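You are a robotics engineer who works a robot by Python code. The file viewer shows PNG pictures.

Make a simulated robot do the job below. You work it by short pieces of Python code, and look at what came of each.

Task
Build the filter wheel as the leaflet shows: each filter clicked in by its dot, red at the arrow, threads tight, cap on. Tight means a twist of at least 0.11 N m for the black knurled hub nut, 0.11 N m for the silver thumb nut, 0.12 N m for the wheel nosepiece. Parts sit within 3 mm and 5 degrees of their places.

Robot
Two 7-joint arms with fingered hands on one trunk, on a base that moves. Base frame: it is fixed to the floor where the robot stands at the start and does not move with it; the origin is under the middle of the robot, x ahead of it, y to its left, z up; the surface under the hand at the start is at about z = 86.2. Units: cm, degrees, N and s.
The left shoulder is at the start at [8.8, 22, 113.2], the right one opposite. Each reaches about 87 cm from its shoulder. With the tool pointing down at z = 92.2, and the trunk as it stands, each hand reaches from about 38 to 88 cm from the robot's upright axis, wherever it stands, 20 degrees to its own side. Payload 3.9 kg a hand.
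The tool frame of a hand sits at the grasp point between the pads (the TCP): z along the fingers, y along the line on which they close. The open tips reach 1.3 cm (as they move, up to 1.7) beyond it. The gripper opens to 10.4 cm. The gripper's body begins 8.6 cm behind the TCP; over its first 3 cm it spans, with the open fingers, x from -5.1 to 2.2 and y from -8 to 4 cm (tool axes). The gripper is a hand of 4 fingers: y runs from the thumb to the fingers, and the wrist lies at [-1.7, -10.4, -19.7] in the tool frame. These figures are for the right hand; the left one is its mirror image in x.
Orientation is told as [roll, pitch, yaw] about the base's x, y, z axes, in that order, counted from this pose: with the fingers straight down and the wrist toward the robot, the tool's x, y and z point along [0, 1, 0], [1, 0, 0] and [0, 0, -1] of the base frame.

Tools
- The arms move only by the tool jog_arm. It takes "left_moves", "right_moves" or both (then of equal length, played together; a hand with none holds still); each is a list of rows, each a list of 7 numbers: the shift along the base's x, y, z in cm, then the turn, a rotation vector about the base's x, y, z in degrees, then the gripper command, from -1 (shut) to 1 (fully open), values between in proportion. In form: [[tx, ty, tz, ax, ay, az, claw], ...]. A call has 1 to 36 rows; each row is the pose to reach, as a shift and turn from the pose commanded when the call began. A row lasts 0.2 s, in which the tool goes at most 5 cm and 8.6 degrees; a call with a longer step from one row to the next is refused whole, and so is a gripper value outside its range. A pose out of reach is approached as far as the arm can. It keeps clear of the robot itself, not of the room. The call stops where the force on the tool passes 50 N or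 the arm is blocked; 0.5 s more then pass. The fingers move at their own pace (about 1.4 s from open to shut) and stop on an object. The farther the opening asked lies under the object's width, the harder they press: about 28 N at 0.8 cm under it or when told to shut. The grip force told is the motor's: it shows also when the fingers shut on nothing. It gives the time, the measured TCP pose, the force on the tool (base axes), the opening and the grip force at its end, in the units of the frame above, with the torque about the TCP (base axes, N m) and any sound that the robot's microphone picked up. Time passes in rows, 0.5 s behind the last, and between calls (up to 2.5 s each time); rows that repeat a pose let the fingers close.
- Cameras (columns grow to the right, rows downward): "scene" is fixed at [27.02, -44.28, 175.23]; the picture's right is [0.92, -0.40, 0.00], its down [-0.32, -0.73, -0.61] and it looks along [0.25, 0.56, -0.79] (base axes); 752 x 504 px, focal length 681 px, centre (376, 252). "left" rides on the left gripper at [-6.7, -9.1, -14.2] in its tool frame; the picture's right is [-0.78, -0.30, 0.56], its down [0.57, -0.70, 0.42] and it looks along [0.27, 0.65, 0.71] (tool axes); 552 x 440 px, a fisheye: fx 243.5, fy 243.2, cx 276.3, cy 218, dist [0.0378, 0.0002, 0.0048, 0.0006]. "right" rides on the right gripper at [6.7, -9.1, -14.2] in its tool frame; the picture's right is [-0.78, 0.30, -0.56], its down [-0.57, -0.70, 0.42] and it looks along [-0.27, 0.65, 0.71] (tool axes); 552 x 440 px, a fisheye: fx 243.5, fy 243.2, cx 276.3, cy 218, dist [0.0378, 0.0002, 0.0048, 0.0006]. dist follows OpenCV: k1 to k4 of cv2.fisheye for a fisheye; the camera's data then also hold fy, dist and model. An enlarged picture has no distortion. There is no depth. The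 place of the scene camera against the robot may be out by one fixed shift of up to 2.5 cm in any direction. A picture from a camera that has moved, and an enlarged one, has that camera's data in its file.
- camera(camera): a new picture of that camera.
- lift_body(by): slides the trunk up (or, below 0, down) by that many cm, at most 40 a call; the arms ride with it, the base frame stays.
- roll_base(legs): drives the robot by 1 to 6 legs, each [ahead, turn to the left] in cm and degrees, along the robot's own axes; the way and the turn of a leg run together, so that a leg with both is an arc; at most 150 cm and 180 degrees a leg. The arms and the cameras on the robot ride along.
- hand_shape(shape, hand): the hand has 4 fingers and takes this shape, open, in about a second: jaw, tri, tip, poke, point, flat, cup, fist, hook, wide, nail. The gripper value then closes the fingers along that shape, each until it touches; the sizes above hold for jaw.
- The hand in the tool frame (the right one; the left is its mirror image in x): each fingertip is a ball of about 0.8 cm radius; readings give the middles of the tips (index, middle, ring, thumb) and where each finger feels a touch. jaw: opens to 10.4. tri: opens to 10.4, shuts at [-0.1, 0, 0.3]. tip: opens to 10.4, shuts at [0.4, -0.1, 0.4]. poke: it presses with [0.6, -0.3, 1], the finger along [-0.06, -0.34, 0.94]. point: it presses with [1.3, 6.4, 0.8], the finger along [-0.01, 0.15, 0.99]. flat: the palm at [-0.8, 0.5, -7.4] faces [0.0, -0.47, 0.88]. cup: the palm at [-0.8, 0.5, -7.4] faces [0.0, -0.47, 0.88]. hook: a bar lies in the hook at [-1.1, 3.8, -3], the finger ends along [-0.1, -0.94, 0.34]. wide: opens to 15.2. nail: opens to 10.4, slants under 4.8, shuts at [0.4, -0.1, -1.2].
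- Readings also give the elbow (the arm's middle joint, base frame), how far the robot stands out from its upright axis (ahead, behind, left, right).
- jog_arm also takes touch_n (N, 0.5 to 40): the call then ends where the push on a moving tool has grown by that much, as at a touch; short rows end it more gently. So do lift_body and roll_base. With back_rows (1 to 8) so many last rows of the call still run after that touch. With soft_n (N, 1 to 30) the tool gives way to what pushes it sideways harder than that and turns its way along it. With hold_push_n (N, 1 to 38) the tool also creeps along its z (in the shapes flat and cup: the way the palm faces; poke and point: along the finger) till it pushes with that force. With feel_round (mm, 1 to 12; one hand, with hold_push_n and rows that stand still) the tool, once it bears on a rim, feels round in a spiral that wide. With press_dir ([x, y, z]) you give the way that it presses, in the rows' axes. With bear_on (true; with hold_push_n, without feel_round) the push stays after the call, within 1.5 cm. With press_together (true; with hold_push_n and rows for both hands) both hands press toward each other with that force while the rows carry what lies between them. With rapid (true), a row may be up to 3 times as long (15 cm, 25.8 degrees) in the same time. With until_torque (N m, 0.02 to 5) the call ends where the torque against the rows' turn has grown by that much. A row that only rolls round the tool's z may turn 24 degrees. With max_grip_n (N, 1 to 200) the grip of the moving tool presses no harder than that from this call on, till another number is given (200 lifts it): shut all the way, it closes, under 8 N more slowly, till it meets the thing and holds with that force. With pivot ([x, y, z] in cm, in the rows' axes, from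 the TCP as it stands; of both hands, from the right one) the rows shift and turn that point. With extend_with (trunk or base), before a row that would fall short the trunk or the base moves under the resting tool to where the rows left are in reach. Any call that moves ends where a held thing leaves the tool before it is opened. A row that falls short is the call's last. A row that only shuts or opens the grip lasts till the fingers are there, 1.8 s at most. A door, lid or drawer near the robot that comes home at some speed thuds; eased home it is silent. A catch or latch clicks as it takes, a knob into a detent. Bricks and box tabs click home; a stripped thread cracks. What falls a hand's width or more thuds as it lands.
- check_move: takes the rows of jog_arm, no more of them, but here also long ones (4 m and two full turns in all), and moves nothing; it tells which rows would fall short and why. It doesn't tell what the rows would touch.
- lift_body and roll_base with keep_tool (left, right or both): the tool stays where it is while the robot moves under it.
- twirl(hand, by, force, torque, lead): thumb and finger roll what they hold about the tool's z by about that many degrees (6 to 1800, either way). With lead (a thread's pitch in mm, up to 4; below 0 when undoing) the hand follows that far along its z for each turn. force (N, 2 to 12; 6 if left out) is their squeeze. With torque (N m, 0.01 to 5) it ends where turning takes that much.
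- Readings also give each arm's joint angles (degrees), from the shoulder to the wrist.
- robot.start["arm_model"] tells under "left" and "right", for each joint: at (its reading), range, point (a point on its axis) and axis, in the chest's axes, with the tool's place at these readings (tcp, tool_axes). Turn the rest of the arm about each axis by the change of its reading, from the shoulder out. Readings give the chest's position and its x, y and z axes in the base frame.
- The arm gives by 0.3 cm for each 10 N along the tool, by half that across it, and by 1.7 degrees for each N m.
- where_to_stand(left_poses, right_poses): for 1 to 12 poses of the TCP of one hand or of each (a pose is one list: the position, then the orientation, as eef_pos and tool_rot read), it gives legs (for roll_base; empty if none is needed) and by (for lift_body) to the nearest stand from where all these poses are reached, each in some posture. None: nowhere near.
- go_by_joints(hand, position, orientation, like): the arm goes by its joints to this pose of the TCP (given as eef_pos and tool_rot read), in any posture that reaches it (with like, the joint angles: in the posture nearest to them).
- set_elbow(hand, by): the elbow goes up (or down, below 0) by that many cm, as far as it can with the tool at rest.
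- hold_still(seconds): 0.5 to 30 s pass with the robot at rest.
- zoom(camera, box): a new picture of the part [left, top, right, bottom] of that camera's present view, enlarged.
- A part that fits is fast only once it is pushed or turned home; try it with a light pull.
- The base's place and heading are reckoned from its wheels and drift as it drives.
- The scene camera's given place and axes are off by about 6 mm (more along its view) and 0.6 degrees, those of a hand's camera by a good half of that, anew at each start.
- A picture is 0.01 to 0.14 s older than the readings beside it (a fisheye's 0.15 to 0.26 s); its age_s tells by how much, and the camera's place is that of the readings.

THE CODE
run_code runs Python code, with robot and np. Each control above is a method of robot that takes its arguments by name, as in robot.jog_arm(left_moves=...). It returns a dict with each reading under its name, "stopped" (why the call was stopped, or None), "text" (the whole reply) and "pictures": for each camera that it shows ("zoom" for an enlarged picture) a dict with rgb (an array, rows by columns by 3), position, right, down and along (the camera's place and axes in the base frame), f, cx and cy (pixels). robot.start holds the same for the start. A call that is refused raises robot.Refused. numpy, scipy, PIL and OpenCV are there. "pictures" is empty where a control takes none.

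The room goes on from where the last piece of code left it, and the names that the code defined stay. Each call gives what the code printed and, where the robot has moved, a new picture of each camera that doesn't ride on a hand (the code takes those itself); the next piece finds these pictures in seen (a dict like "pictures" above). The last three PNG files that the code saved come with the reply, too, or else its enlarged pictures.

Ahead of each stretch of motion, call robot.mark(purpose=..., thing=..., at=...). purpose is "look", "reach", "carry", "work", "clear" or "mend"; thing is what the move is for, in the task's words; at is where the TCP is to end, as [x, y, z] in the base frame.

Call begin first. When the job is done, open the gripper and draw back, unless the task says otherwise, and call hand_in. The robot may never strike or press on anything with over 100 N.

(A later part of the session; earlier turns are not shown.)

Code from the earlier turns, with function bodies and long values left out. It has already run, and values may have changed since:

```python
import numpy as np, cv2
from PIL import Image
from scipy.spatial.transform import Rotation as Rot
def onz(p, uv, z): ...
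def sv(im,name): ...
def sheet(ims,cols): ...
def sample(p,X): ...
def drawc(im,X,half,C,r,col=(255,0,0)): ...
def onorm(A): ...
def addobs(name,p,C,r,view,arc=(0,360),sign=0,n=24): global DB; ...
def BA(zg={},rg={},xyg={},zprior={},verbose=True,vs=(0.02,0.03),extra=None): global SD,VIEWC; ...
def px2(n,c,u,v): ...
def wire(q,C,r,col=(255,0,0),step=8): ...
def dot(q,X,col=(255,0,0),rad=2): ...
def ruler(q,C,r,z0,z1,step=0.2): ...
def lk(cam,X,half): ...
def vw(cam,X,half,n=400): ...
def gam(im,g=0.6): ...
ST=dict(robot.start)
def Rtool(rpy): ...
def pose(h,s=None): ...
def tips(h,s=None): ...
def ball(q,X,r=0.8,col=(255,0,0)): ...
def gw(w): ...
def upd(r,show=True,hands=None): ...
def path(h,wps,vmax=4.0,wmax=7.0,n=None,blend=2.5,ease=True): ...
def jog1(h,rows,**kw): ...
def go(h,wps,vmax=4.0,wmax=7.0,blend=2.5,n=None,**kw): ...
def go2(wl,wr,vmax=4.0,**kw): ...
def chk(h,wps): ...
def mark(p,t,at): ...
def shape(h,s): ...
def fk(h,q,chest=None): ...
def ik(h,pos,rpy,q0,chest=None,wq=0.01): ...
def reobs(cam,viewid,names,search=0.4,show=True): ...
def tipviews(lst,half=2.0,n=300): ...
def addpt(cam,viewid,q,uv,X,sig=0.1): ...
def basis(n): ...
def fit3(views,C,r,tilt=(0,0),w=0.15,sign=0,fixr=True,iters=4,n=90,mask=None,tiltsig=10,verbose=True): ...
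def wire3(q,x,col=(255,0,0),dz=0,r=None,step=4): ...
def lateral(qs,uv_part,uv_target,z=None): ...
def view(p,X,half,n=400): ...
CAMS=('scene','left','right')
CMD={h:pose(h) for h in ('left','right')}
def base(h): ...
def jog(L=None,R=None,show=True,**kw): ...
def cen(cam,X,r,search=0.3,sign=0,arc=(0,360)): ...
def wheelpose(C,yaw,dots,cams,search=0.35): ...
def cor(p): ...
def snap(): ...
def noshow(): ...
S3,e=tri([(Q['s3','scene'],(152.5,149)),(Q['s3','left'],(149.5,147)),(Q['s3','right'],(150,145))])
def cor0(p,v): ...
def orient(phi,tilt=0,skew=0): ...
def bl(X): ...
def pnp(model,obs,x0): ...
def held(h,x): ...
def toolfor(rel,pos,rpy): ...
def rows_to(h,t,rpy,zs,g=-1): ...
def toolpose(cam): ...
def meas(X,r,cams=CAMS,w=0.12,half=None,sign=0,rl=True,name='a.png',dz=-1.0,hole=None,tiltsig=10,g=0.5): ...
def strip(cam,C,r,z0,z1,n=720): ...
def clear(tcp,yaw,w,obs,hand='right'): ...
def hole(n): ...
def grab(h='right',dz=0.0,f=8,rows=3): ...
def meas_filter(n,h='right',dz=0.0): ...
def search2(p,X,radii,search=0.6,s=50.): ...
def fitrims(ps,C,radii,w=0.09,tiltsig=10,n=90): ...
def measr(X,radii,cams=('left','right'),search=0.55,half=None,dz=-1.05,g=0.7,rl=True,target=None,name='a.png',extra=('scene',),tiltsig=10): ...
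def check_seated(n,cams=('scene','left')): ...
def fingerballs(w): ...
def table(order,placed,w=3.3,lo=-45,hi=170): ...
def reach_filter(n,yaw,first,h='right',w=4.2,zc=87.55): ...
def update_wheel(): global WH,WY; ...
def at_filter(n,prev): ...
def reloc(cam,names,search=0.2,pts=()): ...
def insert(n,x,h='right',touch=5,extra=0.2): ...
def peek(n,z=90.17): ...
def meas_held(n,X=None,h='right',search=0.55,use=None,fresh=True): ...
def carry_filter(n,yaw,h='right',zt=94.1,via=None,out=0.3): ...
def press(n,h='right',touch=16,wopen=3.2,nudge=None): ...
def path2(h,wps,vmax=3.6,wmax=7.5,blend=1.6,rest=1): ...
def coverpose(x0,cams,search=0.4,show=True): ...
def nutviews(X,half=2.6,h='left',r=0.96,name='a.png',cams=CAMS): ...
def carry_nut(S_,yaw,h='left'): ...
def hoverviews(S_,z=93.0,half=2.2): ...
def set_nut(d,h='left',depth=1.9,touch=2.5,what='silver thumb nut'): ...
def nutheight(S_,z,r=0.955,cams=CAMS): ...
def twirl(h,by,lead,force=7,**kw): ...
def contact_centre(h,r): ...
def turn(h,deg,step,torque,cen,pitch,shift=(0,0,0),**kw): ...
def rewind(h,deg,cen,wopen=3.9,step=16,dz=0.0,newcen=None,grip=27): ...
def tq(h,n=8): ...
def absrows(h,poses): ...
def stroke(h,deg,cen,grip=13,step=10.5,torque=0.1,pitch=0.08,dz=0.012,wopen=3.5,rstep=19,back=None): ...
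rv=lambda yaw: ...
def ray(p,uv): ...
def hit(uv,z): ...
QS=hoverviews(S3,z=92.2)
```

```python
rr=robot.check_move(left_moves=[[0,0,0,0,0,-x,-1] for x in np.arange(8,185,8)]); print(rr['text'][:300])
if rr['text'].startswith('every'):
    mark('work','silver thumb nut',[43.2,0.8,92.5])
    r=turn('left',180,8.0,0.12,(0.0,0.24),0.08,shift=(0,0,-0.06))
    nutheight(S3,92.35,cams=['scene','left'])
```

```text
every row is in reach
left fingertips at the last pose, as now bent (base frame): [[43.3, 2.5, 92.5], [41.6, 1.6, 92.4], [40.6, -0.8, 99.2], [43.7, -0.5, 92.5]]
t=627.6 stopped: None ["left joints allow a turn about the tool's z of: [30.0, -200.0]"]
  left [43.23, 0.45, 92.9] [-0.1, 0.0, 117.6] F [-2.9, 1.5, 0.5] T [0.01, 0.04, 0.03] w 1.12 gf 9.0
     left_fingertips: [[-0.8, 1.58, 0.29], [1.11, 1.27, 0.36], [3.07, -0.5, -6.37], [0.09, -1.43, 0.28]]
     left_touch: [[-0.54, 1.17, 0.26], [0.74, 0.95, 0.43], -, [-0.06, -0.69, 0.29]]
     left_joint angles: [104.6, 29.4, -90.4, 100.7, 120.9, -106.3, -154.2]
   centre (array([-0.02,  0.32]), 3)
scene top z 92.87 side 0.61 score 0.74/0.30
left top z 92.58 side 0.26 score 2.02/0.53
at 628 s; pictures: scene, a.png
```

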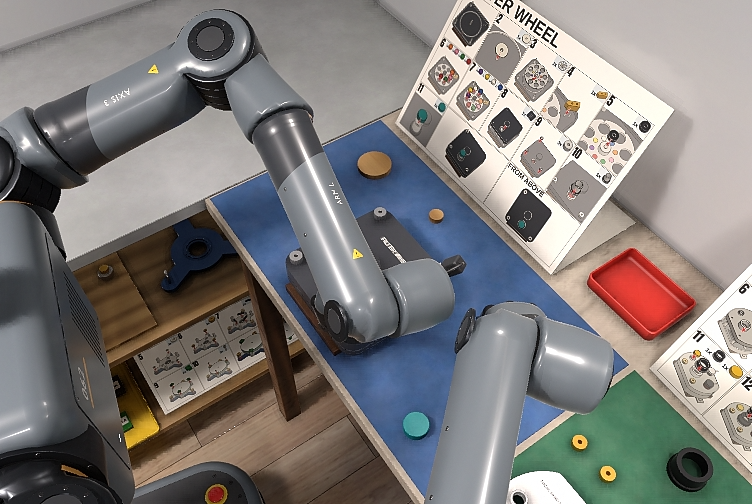

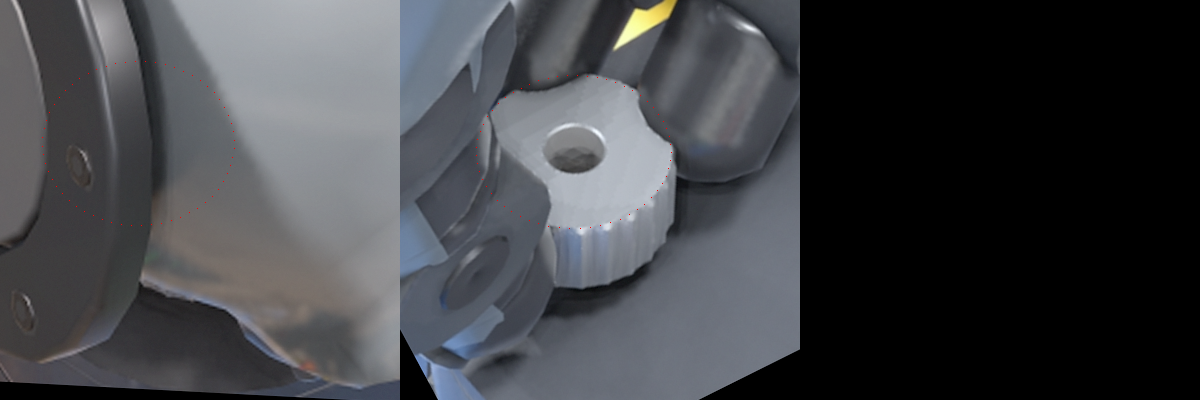

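```python
print(CMD['left'][0])
for i in range(4):
    r=stroke('left',180,(0.0,0.2),dz=0.0)
    if r is None or r['stopped']: break
print(CMD['left'][0]); nutheight(S3,92.2,cams=['left','right'])
```

```text
[43.23  0.45 92.9 ]
t 638 regrip F [-0.8, 0.6, -0.3] gf 10.7 (array([0.13, 0.07]), 3) | end [43.39, 0.4, 92.7] [0.0, 0.0, 117.6] F [-0.2, 2.5, 0.1] T [0.05, -0.03, 0.01] (array([-0.02,  0.18]), 3) None
t 648 regrip F [1.1, -0.9, -0.3] gf 8.8 (array([-0.03,  0.11]), 3) | end [43.29, 0.51, 92.64] [0.1, -0.2, 117.6] F [1.4, 2.9, 0.0] T [0.01, -0.01, 0.0] (array([0.16, 0.17]), 3) None
t 659 regrip F [0.1, -1.3, -0.5] gf 11.4 (array([0.06, 0.05]), 3) | end [43.17, 0.62, 92.53] [0.0, -0.3, 117.4] F [0.3, 2.0, 1.0] T [0.06, 0.03, 0.01] (array([-0.06,  0.18]), 3) None
t 669 regrip F [0.3, -0.9, 0.8] gf 9.1 (array([0.05, 0.15]), 3) | end [43.17, 0.47, 92.53] [0.1, -0.1, 117.7] F [-1.6, 2.1, -0.1] T [-0.04, 0.03, 0.02] (array([-0.05,  0.25]), 3) None
[43.17  0.47 92.53]
left top z 92.23 side 0.23 score 2.01/0.52
right top z 92.65 side 0.32 score 0.90/0.40
at 669 s; pictures: scene, a.png
```

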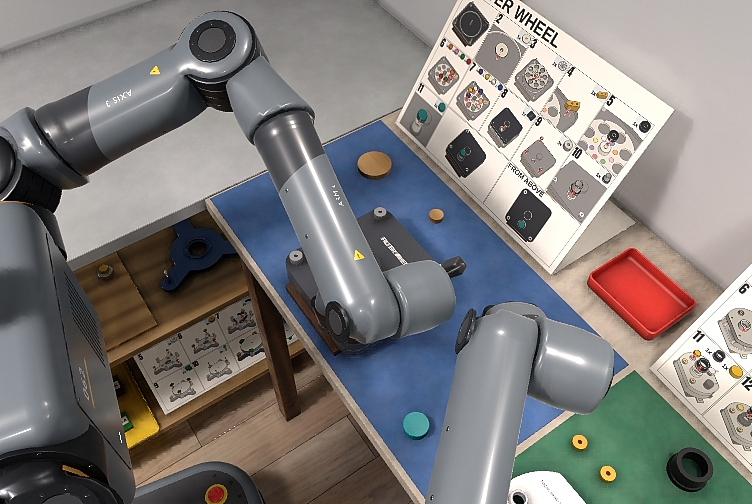

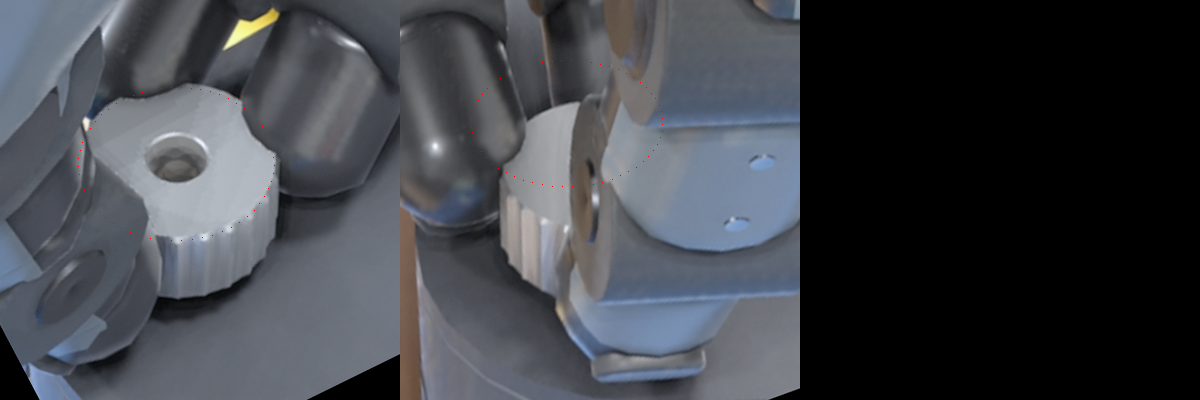

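```python
for i in range(2):
    r=stroke('left',180,(0.02,0.18),dz=0.04,grip=15)
    if r is None or r['stopped']: break
if r and not r['stopped']:
    for i in range(3):
        r=stroke('left',180,(0.04,0.16),grip=27,step=6.0,torque=0.11,dz=0.04)
        if r is None or r['stopped']: break
print([l for l in r['text'].split('\n') if l.startswith('left_t') or l.startswith('left_fing') or l.startswith('left_gr')])
nutheight(S3,92.1)
```

```text
t 679 regrip F [0.2, -1.1, 0.1] gf 10.0 (array([0.06, 0.02]), 3) | end [43.35, 0.65, 92.49] [0.4, -0.1, 117.6] F [-1.5, 3.3, 0.2] T [0.02, -0.03, 0.04] (array([-0.05,  0.09]), 3) None
t 690 regrip F [-0.7, 1.0, -0.1] gf 13.0 (array([0.07, 0.1 ]), 3) | end [43.32, 0.47, 92.5] [0.2, -0.2, 117.6] F [0.2, 3.1, -0.4] T [0.01, 0.02, 0.06] (array([0.08, 0.19]), 3) None
t 702 regrip F [-1.9, 2.9, 1.4] gf 27.1 (array([0.15, 0.31]), 3) | end [43.3, 0.55, 92.98] [-0.6, 0.0, 117.8] F [2.6, 3.1, 11.3] T [0.1, -0.02, -0.02] (array([0.04, 0.18]), 3) None
t 715 regrip F [1.2, -1.7, 0.6] gf 27.2 (array([ 0.09, -0.03]), 3) | end [43.14, 0.71, 92.95] [0.0, -0.5, 151.9] F [-3.3, -0.4, 2.0] T [0.08, 0.01, 0.05] (array([ 0.04, -0.1 ]), 3) stopped in row 25 (left hand): the torque grew by the amount asked; the commanded pose is now the measured one
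['left_tool_rot: [0.0, -0.5, 151.9]', 'left_torque: [0.08, 0.01, 0.05]', 'left_gripper_width: 0.38', 'left_gripper_force: 26.2', 'left_fingertips: [[-0.76, 0.76, 0.26], [1.08, 0.73, 0.39], [2.98, -0.37, -6.44], [-0.1, -0.81, 0.12]]', 'left_touch: [[-0.45, 0.69, 0.89], [0.79, 0.46, 1.37], -, [-0.04, -1.02, 0.95]]']
scene top z 92.92 side 0.02 score 1.00/0.50
left top z 91.39 side 0.39 score 0.98/0.45
right top z 91.94 side 0.48 score 0.89/0.46
at 715 s; pictures: scene, a.png
```

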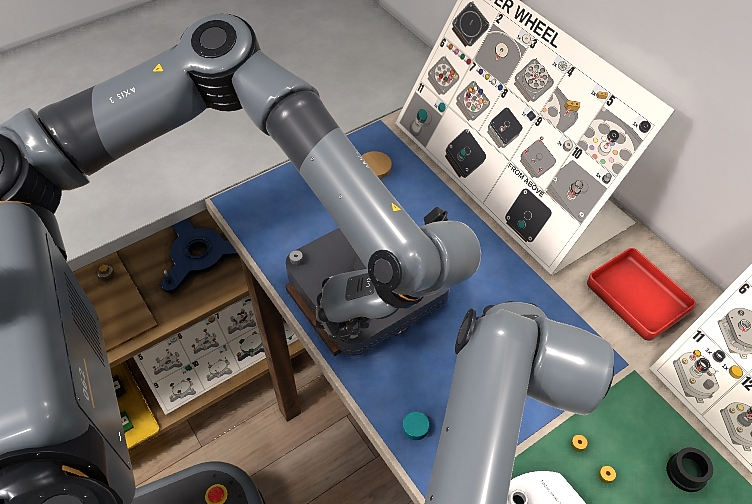

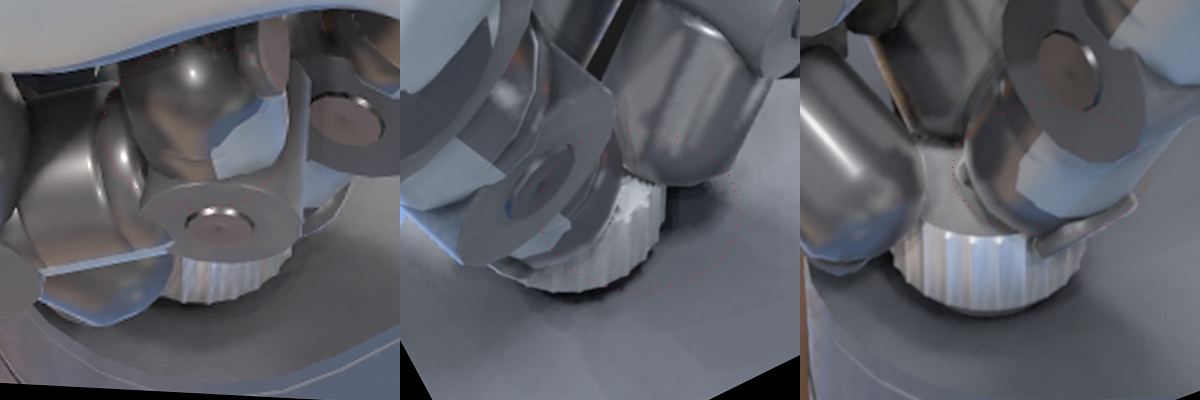

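```python
o,R=CMD['left']; g=gw(3.6)
NUT3=np.array([43.17,0.68,0]); cen3=np.array([0.1,0.08,0]); yaw=-110
t=np.r_[NUT3[:2],92.3]-Rtool([0,0,yaw])@cen3; d=t-o; print(d)
mark('mend','silver thumb nut',t)
rv=lambda yaw: Rot.from_matrix(Rtool([0,0,yaw])@CMD['left'][1].T).as_rotvec(degrees=True)
rows=[[0,0,0,0,0,0,g]]
ys=np.linspace(151.9,250,8)[1:]
for k,y in enumerate(ys):
    s=(k+1)/len(ys); rows.append([d[0]*s,d[1]*s,-0.25*s]+list(rv(y))+[g])
try:
    r=jog1('left',rows)
except robot.Refused as e: print(e)
r=jog1('left',[[0,0,-z,0,0,0,g] for z in (0.12,0.24,0.33,0.42)],touch_n=2.0)
snap(); nutviews(np.r_[S3[:2],92.08],3.2)
```

```text
[-0.04  0.08 -0.65]
t=718.2 stopped: None ["left joints allow a turn about the tool's z of: [160.0, -40.0]"]
  left [43.28, 0.72, 92.6] [-0.4, 0.0, -110.0] F [0.0, 0.1, 0.7] T [0.0, 0.01, 0.0] w 3.72 gf 0.2
     left_fingertips: [[-0.92, 2.62, 0.46], [1.1, 2.63, 0.42], [2.95, -0.65, -5.46], [0.01, -2.75, 0.27]]
     left_joint angles: [105.0, 61.5, -98.3, 118.3, 138.0, -44.8, -56.0]
     off command [ 0.18 -0.07 -0.1 ]
t=719.3 stopped: None ["left joints allow a turn about the tool's z of: [160.0, -70.0]"]
  left [43.33, 0.83, 92.17] [-0.3, 0.0, -110.1] F [0.2, 0.3, 0.4] T [0.02, -0.01, 0.02] w 3.72 gf 0.1
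     left_fingertips: [[-0.92, 2.62, 0.46], [1.1, 2.63, 0.42], [2.95, -0.65, -5.46], [0.01, -2.75, 0.27]]
     left_joint angles: [104.5, 61.3, -98.5, 118.3, 137.5, -44.4, -56.2]
     off command [ 0.23  0.04 -0.11]
at 719 s; pictures: scene, a.png
```

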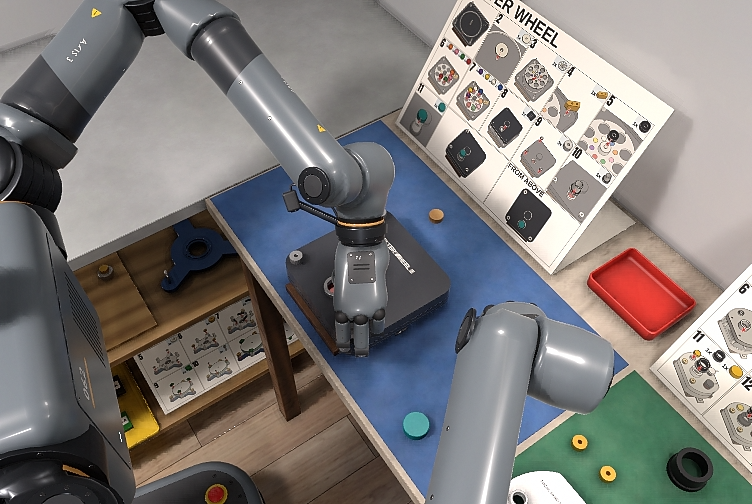

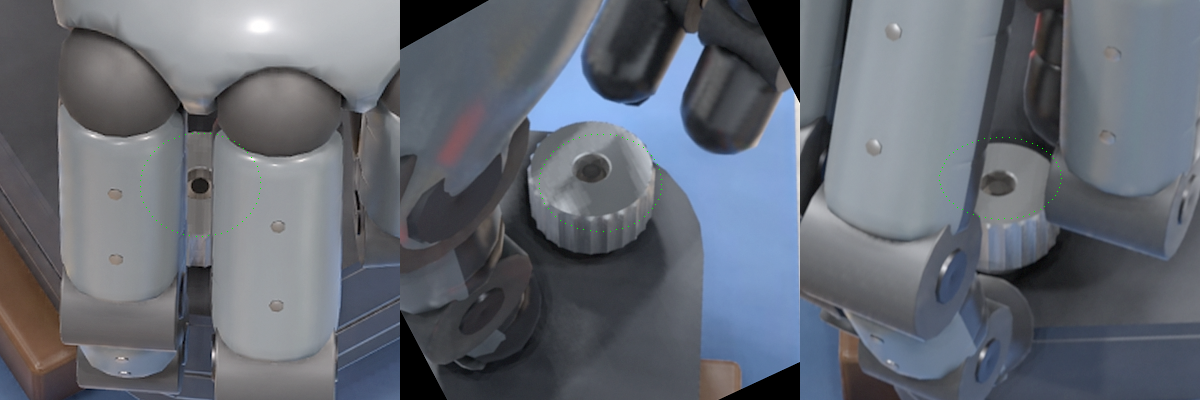

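```python
r=jog1('left',[[0,0,0.0,0,0,0,-1]]*5,max_grip_n=27); print(contact_centre('left',0.96))
```

```text
t=721.6 stopped: None ["left joints allow a turn about the tool's z of: [160.0, -70.0]"]
  left [43.22, 0.86, 92.19] [-0.3, -0.1, -110.1] F [0.5, 2.2, -0.8] T [-0.03, 0.03, 0.03] w 0.81 gf 18.7
     left_mean force: [0.14, 0.48, 0.1]
     left_fingertips: [[-0.86, 1.24, 0.29], [1.07, 0.8, 0.26], [2.94, -0.58, -6.3], [0.02, -1.27, 0.22]]
     left_touch: [[-0.63, 0.91, 0.29], [0.93, 0.63, 0.31], -, [0.0, -0.85, 0.25]]
     left_joint angles: [104.5, 61.4, -98.5, 118.3, 137.5, -44.4, -56.2]
     off command [ 0.12  0.07 -0.09]
(array([0.05, 0.16]), 3)
at 722 s; pictures: scene
```

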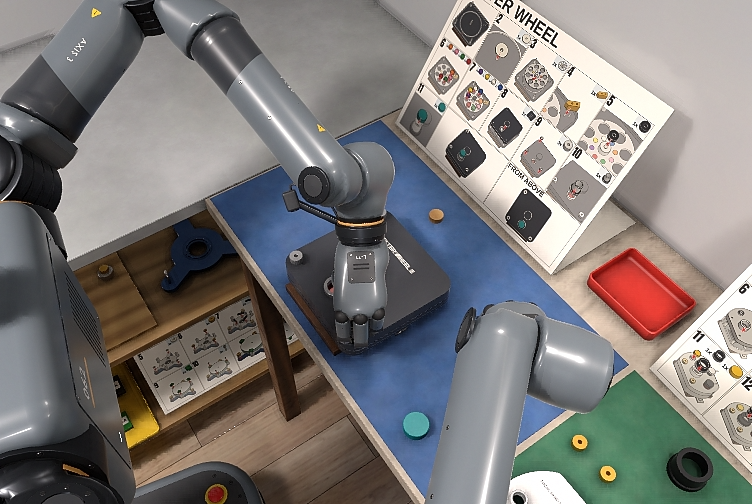

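```python
mark('work','silver thumb nut',[43.2,0.8,92.2])
r=turn('left',108,3.0,0.12,(0.06,0.14),0.0)
```

```text
t=729.6 stopped: None ["left joints allow a turn about the tool's z of: [50.0, -150.0]"]
  left [44.29, 1.1, 92.31] [-0.6, 0.2, 142.6] F [16.6, 12.2, 1.6] T [0.02, -0.08, -0.03] w 0.0 gf 27.0
     left_fingertips: [[-0.83, 0.98, 0.41], [1.09, -1.3, -0.66], [3.03, -0.4, -6.46], [-0.53, 0.51, -0.2]]
     left_touch: [-, [1.04, -0.48, -0.06], -, -]
     left_joint angles: [98.9, 31.5, -86.3, 94.7, 126.7, -105.6, -135.5]
   centre (array([ 0.12, -0.19]), 1)
at 730 s; pictures: scene
```

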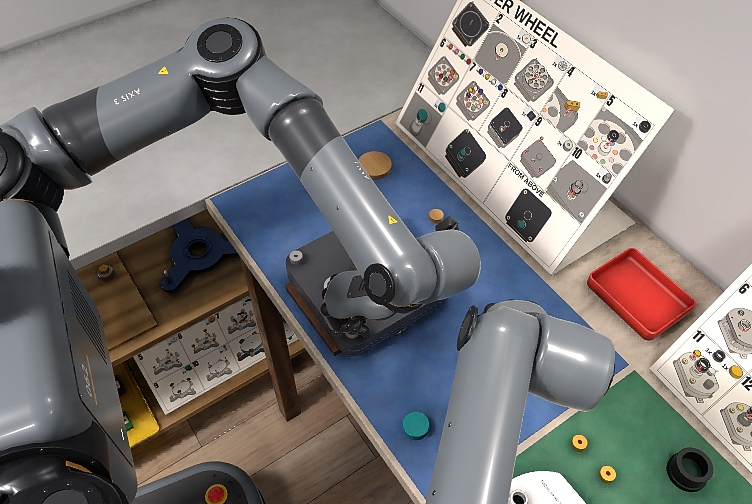

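```python
snap(); nutviews(np.r_[S3[:2],92.08],3.2); print(r['text'][-330:])
```

```text
w: [25.43, -45.55, 115.8]
left joints allow a turn about the tool's z of: [50.0, -150.0]
trunk travel left (down, up): [-58.3, 35.7]
robot x, y, heading: [-0.19, -0.13, 0.1]
stands out: [61.9, 23.5, 30.8, 52.3]
chest position: [0.24, 0.31, 113.13]
chest axes: [[1.0, 0.0002, -0.0029], [-0.0002, 1.0, -0.002], [0.0029, 0.002, 1.0]]
at 730 s; pictures: a.png
```

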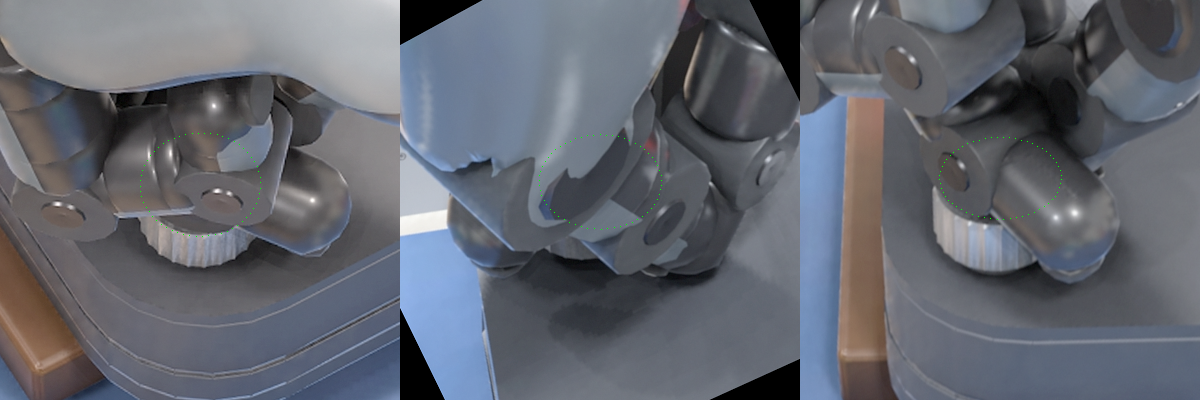

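```python
CMD['left']=(np.array([43.26,0.60,92.28]),Rtool([-0.3,0,141.9]))
o=CMD['left'][0]; g=gw(4.0)
cen3=np.array([0.05,0.1,0]); yaw=-160
t=np.r_[43.14,0.68,92.2]-Rtool([0,0,yaw])@cen3; d=t-o
mark('mend','silver thumb nut',t)
rv=lambda yaw: list(Rot.from_matrix(Rtool([0,0,yaw])@CMD['left'][1].T).as_rotvec(degrees=True))
rows=[[0.7,0.35,0.1,0,0,0,-1],[1.1,0.55,0.6,0,0,0,-1],[1.1,0.55,1.5,0,0,0,-1],[1.0,0.5,2.2,0,0,0,-1]]
ys=np.linspace(141.9,200,9)[1:]
for k,y in enumerate(ys):
    s=min(1,(k+1)/6); rows.append([1.0*(1-s)+d[0]*s,0.5*(1-s)+d[1]*s,2.2 if k<5 else 2.2-0.5*(k-4)]+rv(y)+[g])
rows+=[list(d+[0,0,0.2])+rv(200)+[g],list(d)+rv(200)+[g]]
r=jog1('left',rows)
snap(); nutviews(np.r_[S3[:2],92.08],3.2)
```

```text
t=730.8 stopped: stopped in row 4 (left hand): the held thing left the tool; the commanded pose is now the measured one ["left joints allow a turn about the tool's z of: [50.0, -150.0]", 'stopped in row 4 (left hand): the held thing left the tool; the commanded pose is now the measured one']
  left [44.67, 1.23, 93.08] [0.0, -0.1, 142.3] F [-0.2, -0.2, -0.1] T [0.01, 0.02, -0.03] w 0.0 gf 26.8
     left_fingertips: [[-0.65, 0.92, 0.34], [1.11, -1.07, -0.4], [3.03, -0.4, -6.46], [-0.14, 0.79, -0.28]]
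     left_joint angles: [98.7, 31.7, -85.3, 93.3, 126.9, -107.2, -136.6]
at 731 s; pictures: scene, a.png
```

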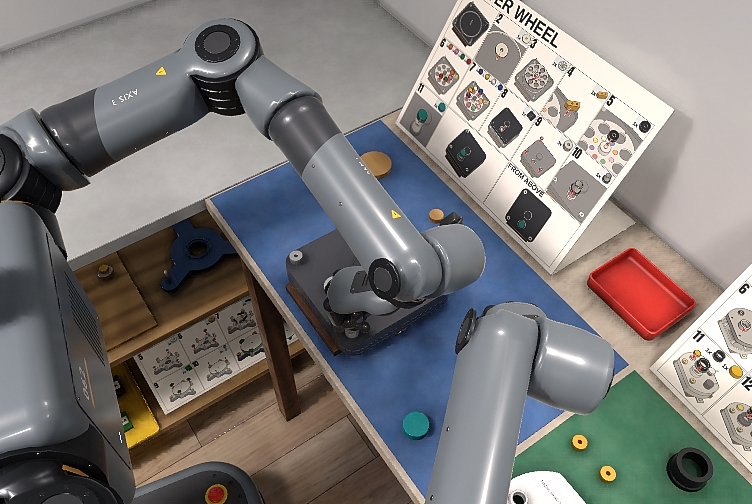

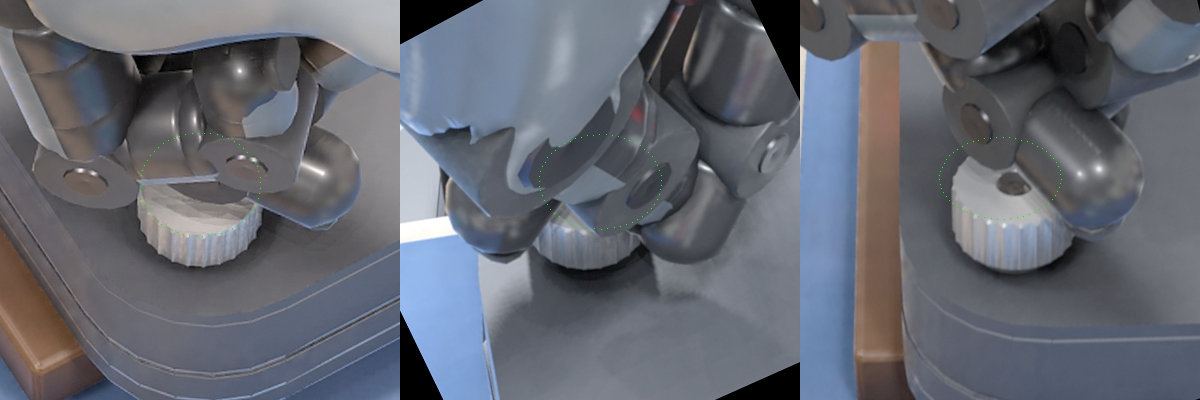

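```python
CMD['left']=pose('left'); o=CMD['left'][0]; g=gw(4.0)
cen3=np.array([0.05,0.1,0]); yaw=-160
t=np.r_[43.17,0.66,92.2]-Rtool([0,0,yaw])@cen3; d=t-o
rows=[[0,0,0.8,0,0,0,-1],[0,0,1.3,0,0,0,g],[0,0,1.3,0,0,0,g]]
ys=np.linspace(142.3,200,9)[1:]
for k,y in enumerate(ys):
    s=min(1,(k+1)/5); rows.append([d[0]*s,d[1]*s,1.3 if k<4 else 1.3-0.42*(k-3)]+rv(y)+[g])
rows+=[list(d+[0,0,0.15])+rv(200)+[g],list(d)+rv(200)+[g]]
r=jog1('left',rows)
snap(); nutviews(np.r_[S3[:2],92.08],3.2)
p=lk('left',np.r_[S3[:2],92.08],2.2); C,a,b=search2(p,np.r_[S3[:2],92.08],(0.955,0.3),0.5)
o,R=pose('left'); dd=C-p['position']; 
for zt in (0.0,0.2,0.4):
    k=(o[2]-zt-p['position'][2])/dd[2]; print(zt,R.T@(p['position']+k*dd-o))
```

```text
t=734.7 stopped: None ["left joints allow a turn about the tool's z of: [110.0, -120.0]"]
  left [43.13, 0.7, 92.18] [-0.4, -0.1, -160.4] F [-0.7, -0.4, 0.4] T [0.02, 0.01, -0.01] w 4.11 gf 0.0
     left_fingertips: [[-0.85, 2.78, 0.4], [1.13, 2.82, 0.28], [2.97, -0.66, -5.45], [-0.04, -2.92, 0.24]]
     left_joint angles: [98.8, 45.1, -89.3, 99.1, 141.7, -79.6, -96.9]
     off command [-0.12 -0.04 -0.02]
0.0 [ 0.24 -0.16 -0.  ]
0.2 [ 0.33 -0.04  0.2 ]
0.4 [0.42 0.09 0.4 ]
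at 735 s; pictures: scene, a.png
```

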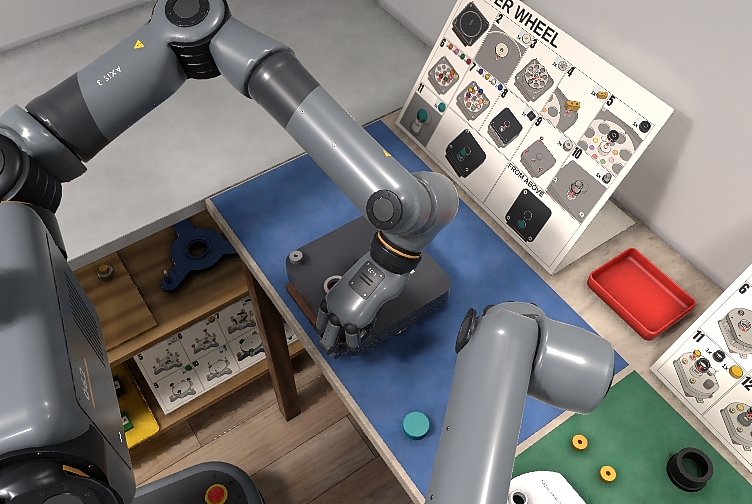

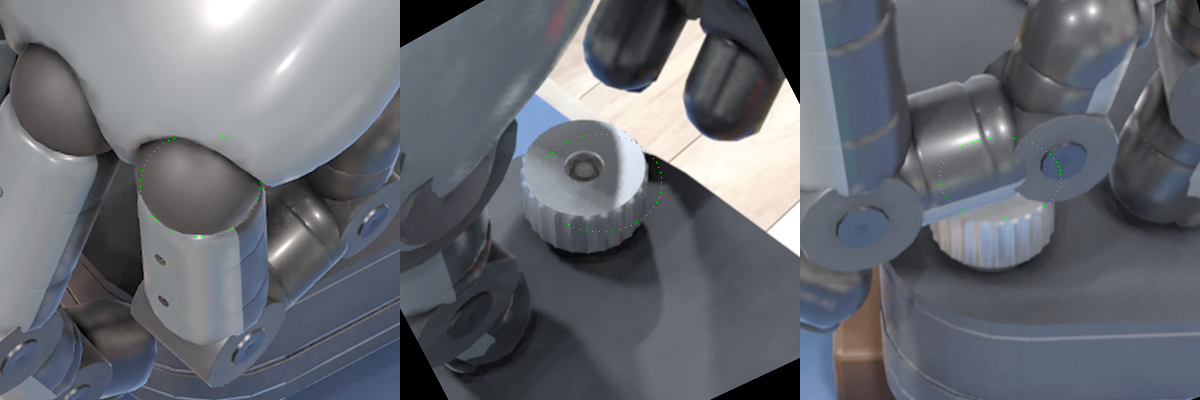

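```python
r=jog1('left',[[0,0,0.0,0,0,0,-1]]*6,max_grip_n=28); print(contact_centre('left',0.96))
```

```text
t=737.8 stopped: None ["left joints allow a turn about the tool's z of: [110.0, -120.0]"]
  left [43.16, 0.75, 92.24] [-0.4, -0.1, -160.4] F [1.3, 2.5, -0.2] T [0.01, 0.05, -0.01] w 0.81 gf 24.1
     left_mean force: [0.27, 0.45, 0.01]
     left_fingertips: [[-0.81, 1.0, 0.24], [1.11, 0.78, 0.29], [2.99, -0.56, -6.41], [-0.04, -1.43, 0.17]]
     left_touch: [[-0.59, 0.8, 0.32], [0.78, 0.53, 0.34], -, [-0.04, -1.04, 0.18]]
     left_joint angles: [98.8, 45.1, -89.2, 99.1, 141.7, -79.6, -97.0]
     off command [-0.09  0.01  0.04]
(array([-0.03, -0.03]), 3)
at 738 s; pictures: scene
```

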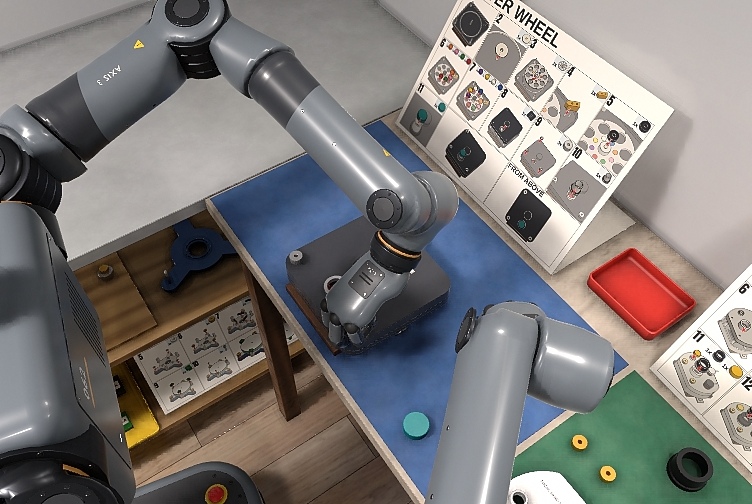

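```python
mark('work','silver thumb nut',[43.2,0.8,92.2])
r=turn('left',14,1.4,0.14,(0.0,0.0),0.0,shift=(0.03,0.06,-0.03))
```

```text
t=741.1 stopped: None ["left joints allow a turn about the tool's z of: [90.0, -140.0]"]
  left [43.47, 0.71, 92.17] [0.0, 0.2, -173.9] F [10.2, -3.8, 7.4] T [0.71, -0.33, -0.2] w 0.57 gf 28.2
     left_fingertips: [[-0.76, 1.08, 0.42], [1.09, 0.18, 0.08], [3.03, -0.45, -6.41], [0.21, -1.0, 0.04]]
     left_joint angles: [98.5, 40.9, -88.2, 96.1, 139.3, -87.0, -106.4]
   centre None
at 741 s; pictures: scene
```

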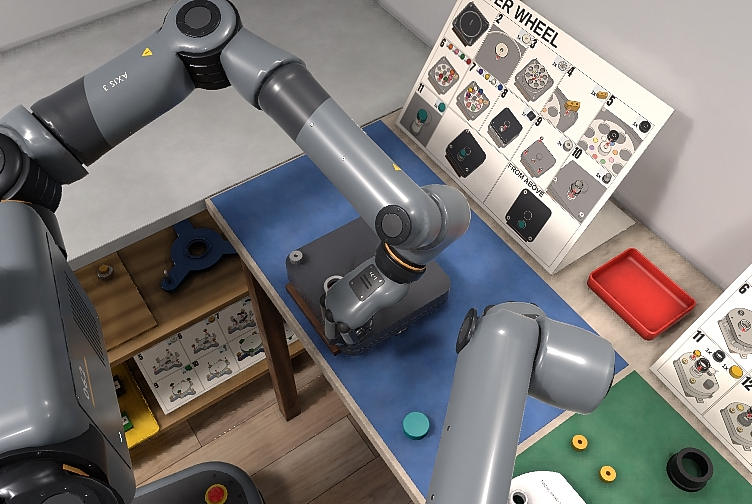

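```python
r=robot.hold_still(seconds=0.5); upd(r) if 'upd' in globals() else None
print('\n'.join(l for l in r['text'].split('\n') if l.startswith('left') or 'sound' in l or 'heard' in l))
snap(); nutviews(np.r_[S3[:2],92.08],3.2)
```

```text
t=741.6 stopped: None []
  left [43.38, 0.49, 92.3] [0.2, 0.3, -174.1] F [7.4, -4.9, 5.1] T [0.01, 0.02, -0.1] w 0.13 gf 28.7
     left_mean force: [7.37, -3.87, 4.13]
     left_fingertips: [[-0.87, 1.18, 0.43], [1.1, -0.44, -0.13], [3.03, -0.45, -6.41], [0.18, -0.92, 0.06]]
     left_touch: [[-0.66, 1.05, 0.39], [0.74, -0.22, 0.3], -, [0.34, -0.72, 0.31]]
     left_joint angles: [98.7, 40.8, -88.0, 95.9, 139.5, -87.2, -106.5]
  right [56.11, -14.83, 98.35] [-0.1, -0.1, 70.0] F [0.2, -1.0, 0.0] T [-0.02, -0.01, 0.0] w 4.47 gf 0.1
     right_mean force: [0.07, 0.2, -0.26]
     right_fingertips: [[0.96, 2.92, 0.46], [-1.1, 2.97, 0.43], [-3.05, -0.65, -5.47], [-0.01, -3.17, 0.32]]
     right_joint angles: [67.3, 75.7, -55.2, 111.2, 108.9, -60.2, -22.5]
left_eef_pos: [43.38, 0.49, 92.3]
left_tool_rot: [0.2, 0.3, -174.1]
left_ft_force: [7.4, -4.9, 5.1]
left_mean force: [7.37, -3.87, 4.13]
left_torque: [0.01, 0.02, -0.1]
left_gripper_width: 0.13
left_gripper_force: 28.7
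left_shape: tri
left_fingertips: [[-0.87, 1.18, 0.43], [1.1, -0.44, -0.13], [3.03, -0.45, -6.41], [0.18, -0.92, 0.06]]
left_touch: [[-0.66, 1.05, 0.39], [0.74, -0.22, 0.3], -, [0.34, -0.72, 0.31]]
left_joint angles: [98.7, 40.8, -88.0, 95.9, 139.5, -87.2, -106.5]
left_elbow: [36.25, 28.79, 122.13]
at 742 s; pictures: scene, a.png
```

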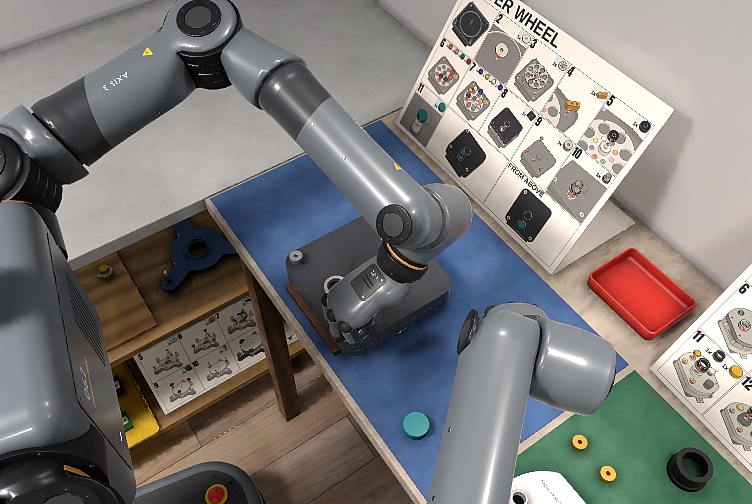

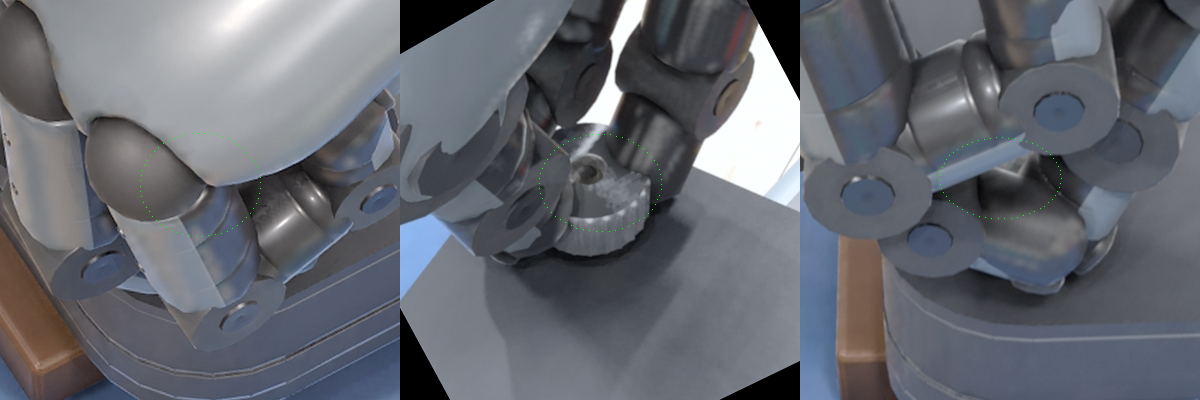

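```python
CMD['left']=(np.array([43.28,0.80,92.17]),Rtool([-0.2,0,-174.2])); o=CMD['left'][0]; g=gw(3.7)
t=np.array([43.21,1.0,92.15]); d=t-o
mark('mend','silver thumb nut',t)
rows=[[0,0,0,0,0,0,g],list(d*0.5)+rv(-167)+[g],list(d)+rv(-160)+[g],list(d)+rv(-160)+[g]]
r=jog1('left',rows)
snap(); nutviews(np.r_[S3[:2],92.08],3.2)
p=lk('left',np.r_[S3[:2],92.08],2.2); C,a,b=search2(p,np.r_[S3[:2],92.08],(0.955,0.3),0.5)
o,R=pose('left'); dd=C-p['position']; 
for zt in (0.0,0.2,0.4):
    k=(o[2]-zt-p['position'][2])/dd[2]; print(zt,R.T@(p['position']+k*dd-o))
```

```text
t=744.4 stopped: None ["left joints allow a turn about the tool's z of: [110.0, -120.0]"]
  left [43.04, 0.9, 92.23] [0.2, -0.2, -159.8] F [-0.9, -0.2, 0.5] T [0.0, -0.02, 0.0] w 3.9 gf 0.1
     left_fingertips: [[-0.86, 2.7, 0.38], [1.07, 2.58, 0.42], [2.95, -0.7, -5.36], [0.05, -2.76, 0.32]]
     left_joint angles: [98.5, 45.9, -89.3, 100.0, 141.7, -79.0, -96.9]
     off command [-0.17 -0.1   0.08]
0.0 [ 0.5  -0.18  0.  ]
0.2 [ 0.6  -0.05  0.2 ]
0.4 [0.69 0.07 0.4 ]
at 744 s; pictures: scene, a.png
```

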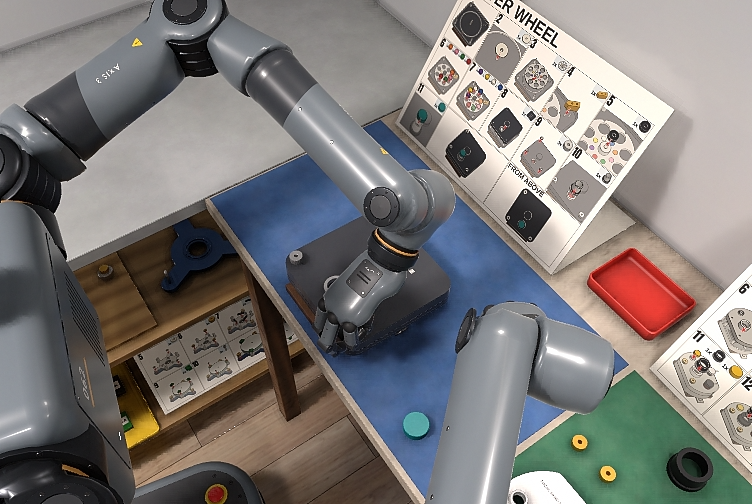

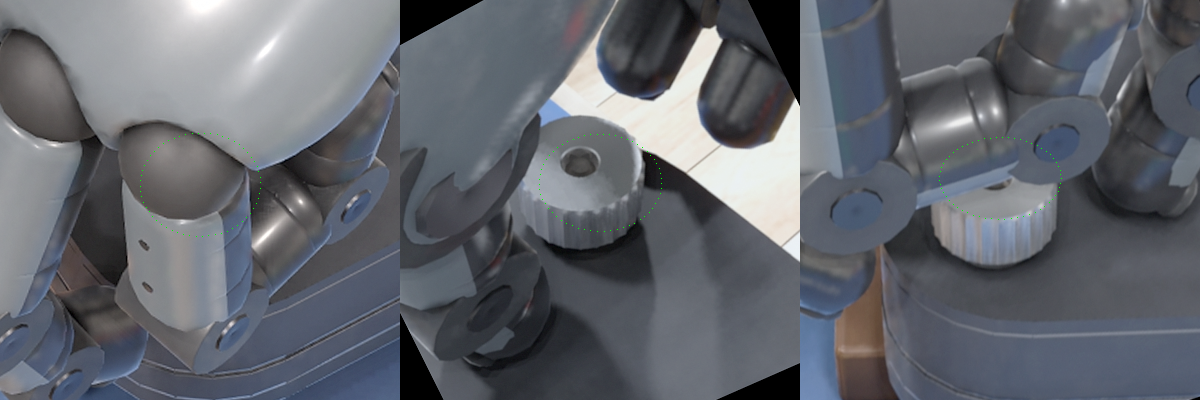

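```python
r=jog1('left',[[0,0,0.0,0,0,0,-1]]*5,max_grip_n=26); print(contact_centre('left',0.96))
```

```text
t=747.0 stopped: None ["left joints allow a turn about the tool's z of: [110.0, -120.0]"]
  left [43.11, 0.95, 92.11] [0.2, -0.3, -159.8] F [-0.3, 4.9, -0.1] T [-0.03, 0.05, 0.05] w 0.65 gf 26.0
     left_mean force: [0.23, 0.71, 0.73]
     left_fingertips: [[-0.7, 0.25, 0.23], [1.03, 0.89, 0.25], [2.94, -0.72, -6.04], [-0.08, -1.17, 0.18]]
     left_touch: [[-0.53, 0.32, 0.32], [0.87, 0.77, 0.51], -, [-0.03, -1.05, 0.23]]
     left_joint angles: [98.4, 45.9, -89.3, 99.8, 141.7, -79.1, -97.1]
     off command [-0.1  -0.05 -0.04]
(array([ 0.34, -0.1 ]), 3)
at 747 s; pictures: scene
```

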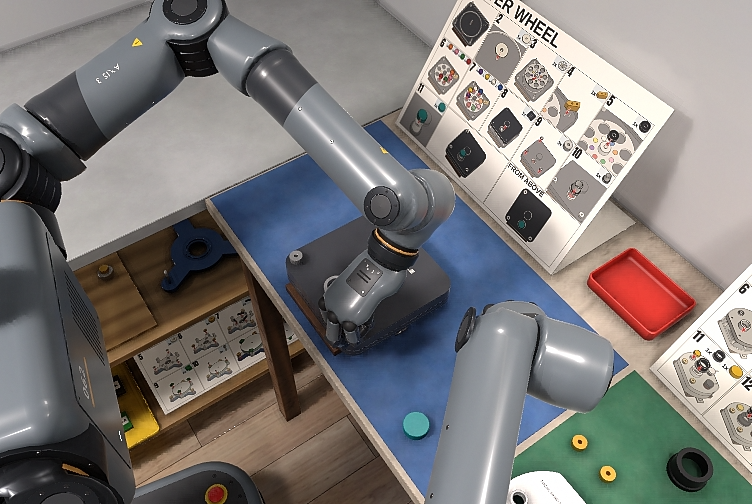

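```python
mark('work','silver thumb nut',[43.2,0.9,92.2])
r=turn('left',12,1.5,0.11,(0.3,-0.05),0.0,shift=(0.02,-0.05,0))
```

```text
t=749.9 stopped: None ["left joints allow a turn about the tool's z of: [100.0, -130.0]"]
  left [43.22, 1.11, 92.15] [0.0, -0.1, -171.5] F [-1.0, 4.9, 0.1] T [-0.11, 0.09, 0.1] w 0.6 gf 26.5
     left_fingertips: [[-0.71, 0.37, 0.26], [1.03, 0.89, 0.25], [3.04, -0.39, -6.43], [-0.12, -1.08, 0.06]]
     left_touch: [[-0.44, 0.24, 0.35], [0.89, 0.71, 0.68], -, [-0.1, -0.84, 0.07]]
     left_joint angles: [97.6, 42.2, -87.7, 97.0, 139.5, -86.4, -104.6]
   centre (array([ 0.46, -0.11]), 3)
at 750 s; pictures: scene
```

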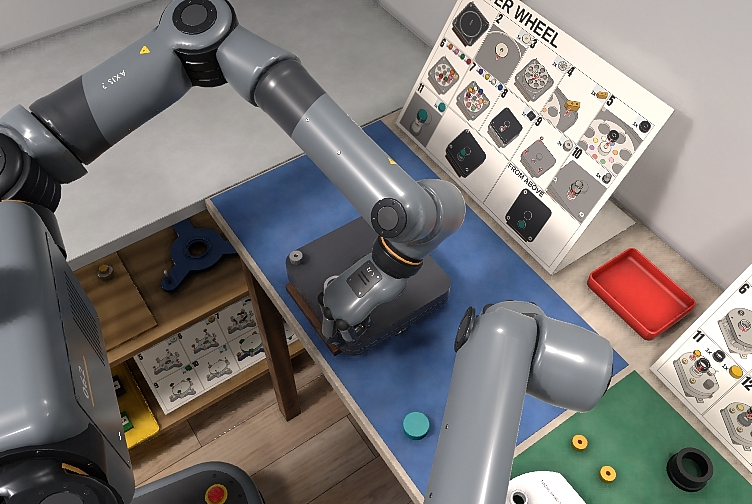

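```python
r=turn('left',10,1.25,0.08,(0.35,-0.08),0.0,shift=(0.01,-0.06,0.1))
```

```text
t=752.0 stopped: None ["left joints allow a turn about the tool's z of: [90.0, -140.0]"]
  left [43.25, 1.1, 92.17] [0.0, -0.2, 178.5] F [-0.1, 9.1, 0.2] T [-0.07, 0.13, 0.1] w 0.52 gf 25.9
     left_fingertips: [[-0.73, 0.3, 0.16], [1.03, 0.89, 0.25], [3.04, -0.39, -6.43], [-0.12, -1.13, 0.05]]
     left_touch: [[-0.38, 0.34, 0.46], [0.86, 0.74, 0.7], -, [-0.06, -0.97, 0.11]]
     left_joint angles: [97.7, 39.2, -87.4, 95.3, 137.4, -91.3, -111.3]
   centre (array([ 0.45, -0.14]), 3)
at 752 s; pictures: scene
```

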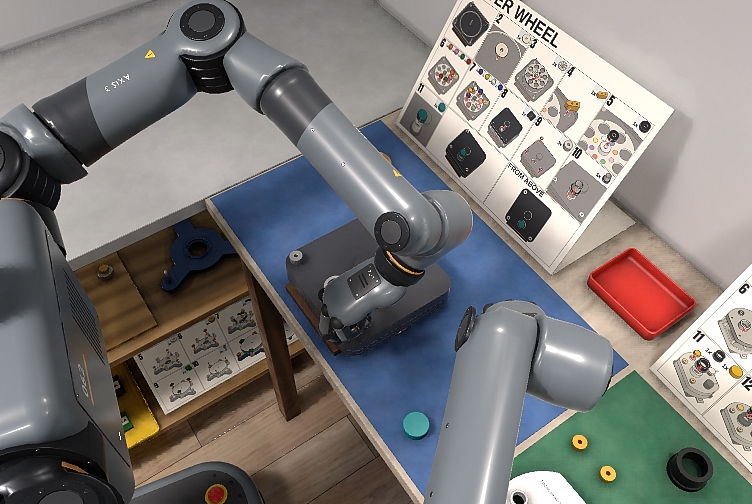

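```python
snap(); X=np.r_[S3[:2],91.6]
V0={c:vw(c,X,1.6,500) for c in CAMS}
sv(sheet([gam(V0[c]['rgb'],0.7) for c in CAMS],3),'a.png')
```

```text
at 752 s; pictures: a.png
```

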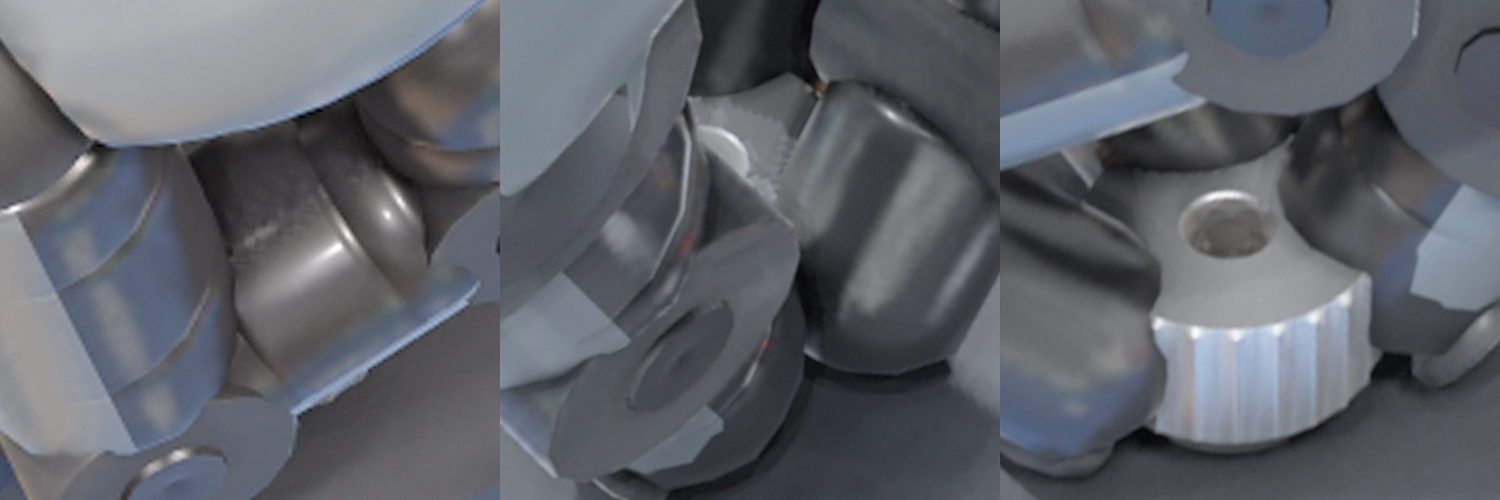

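```python
r=turn('left',6,1.0,0.08,(0.42,-0.12),0.0)
snap(); V1={c:vw(c,X,1.6,500) for c in CAMS}
a=gam(V0['right']['rgb'],0.8); b=gam(V1['right']['rgb'],0.8)
sv(np.vstack([np.array(Image.fromarray(x[230:470,100:420]).resize((960,720//2*1))) for x in (a,b)]),'a.png')
```

```text
t=753.4 stopped: None ["left joints allow a turn about the tool's z of: [80.0, -150.0]"]
  left [43.3, 1.1, 92.16] [0.5, -0.2, 172.8] F [0.2, 8.8, -0.3] T [-0.08, 0.12, 0.19] w 0.57 gf 25.9
     left_fingertips: [[-0.73, 0.3, 0.16], [1.03, 0.89, 0.25], [3.04, -0.39, -6.43], [-0.12, -1.13, 0.05]]
     left_touch: [[-0.4, 0.35, 0.44], [0.93, 0.66, 0.73], -, [0.01, -0.96, 0.1]]
     left_joint angles: [97.4, 37.9, -86.8, 94.8, 136.0, -94.0, -115.2]
   centre (array([ 0.43, -0.13]), 3)
at 753 s; pictures: scene, a.png
```

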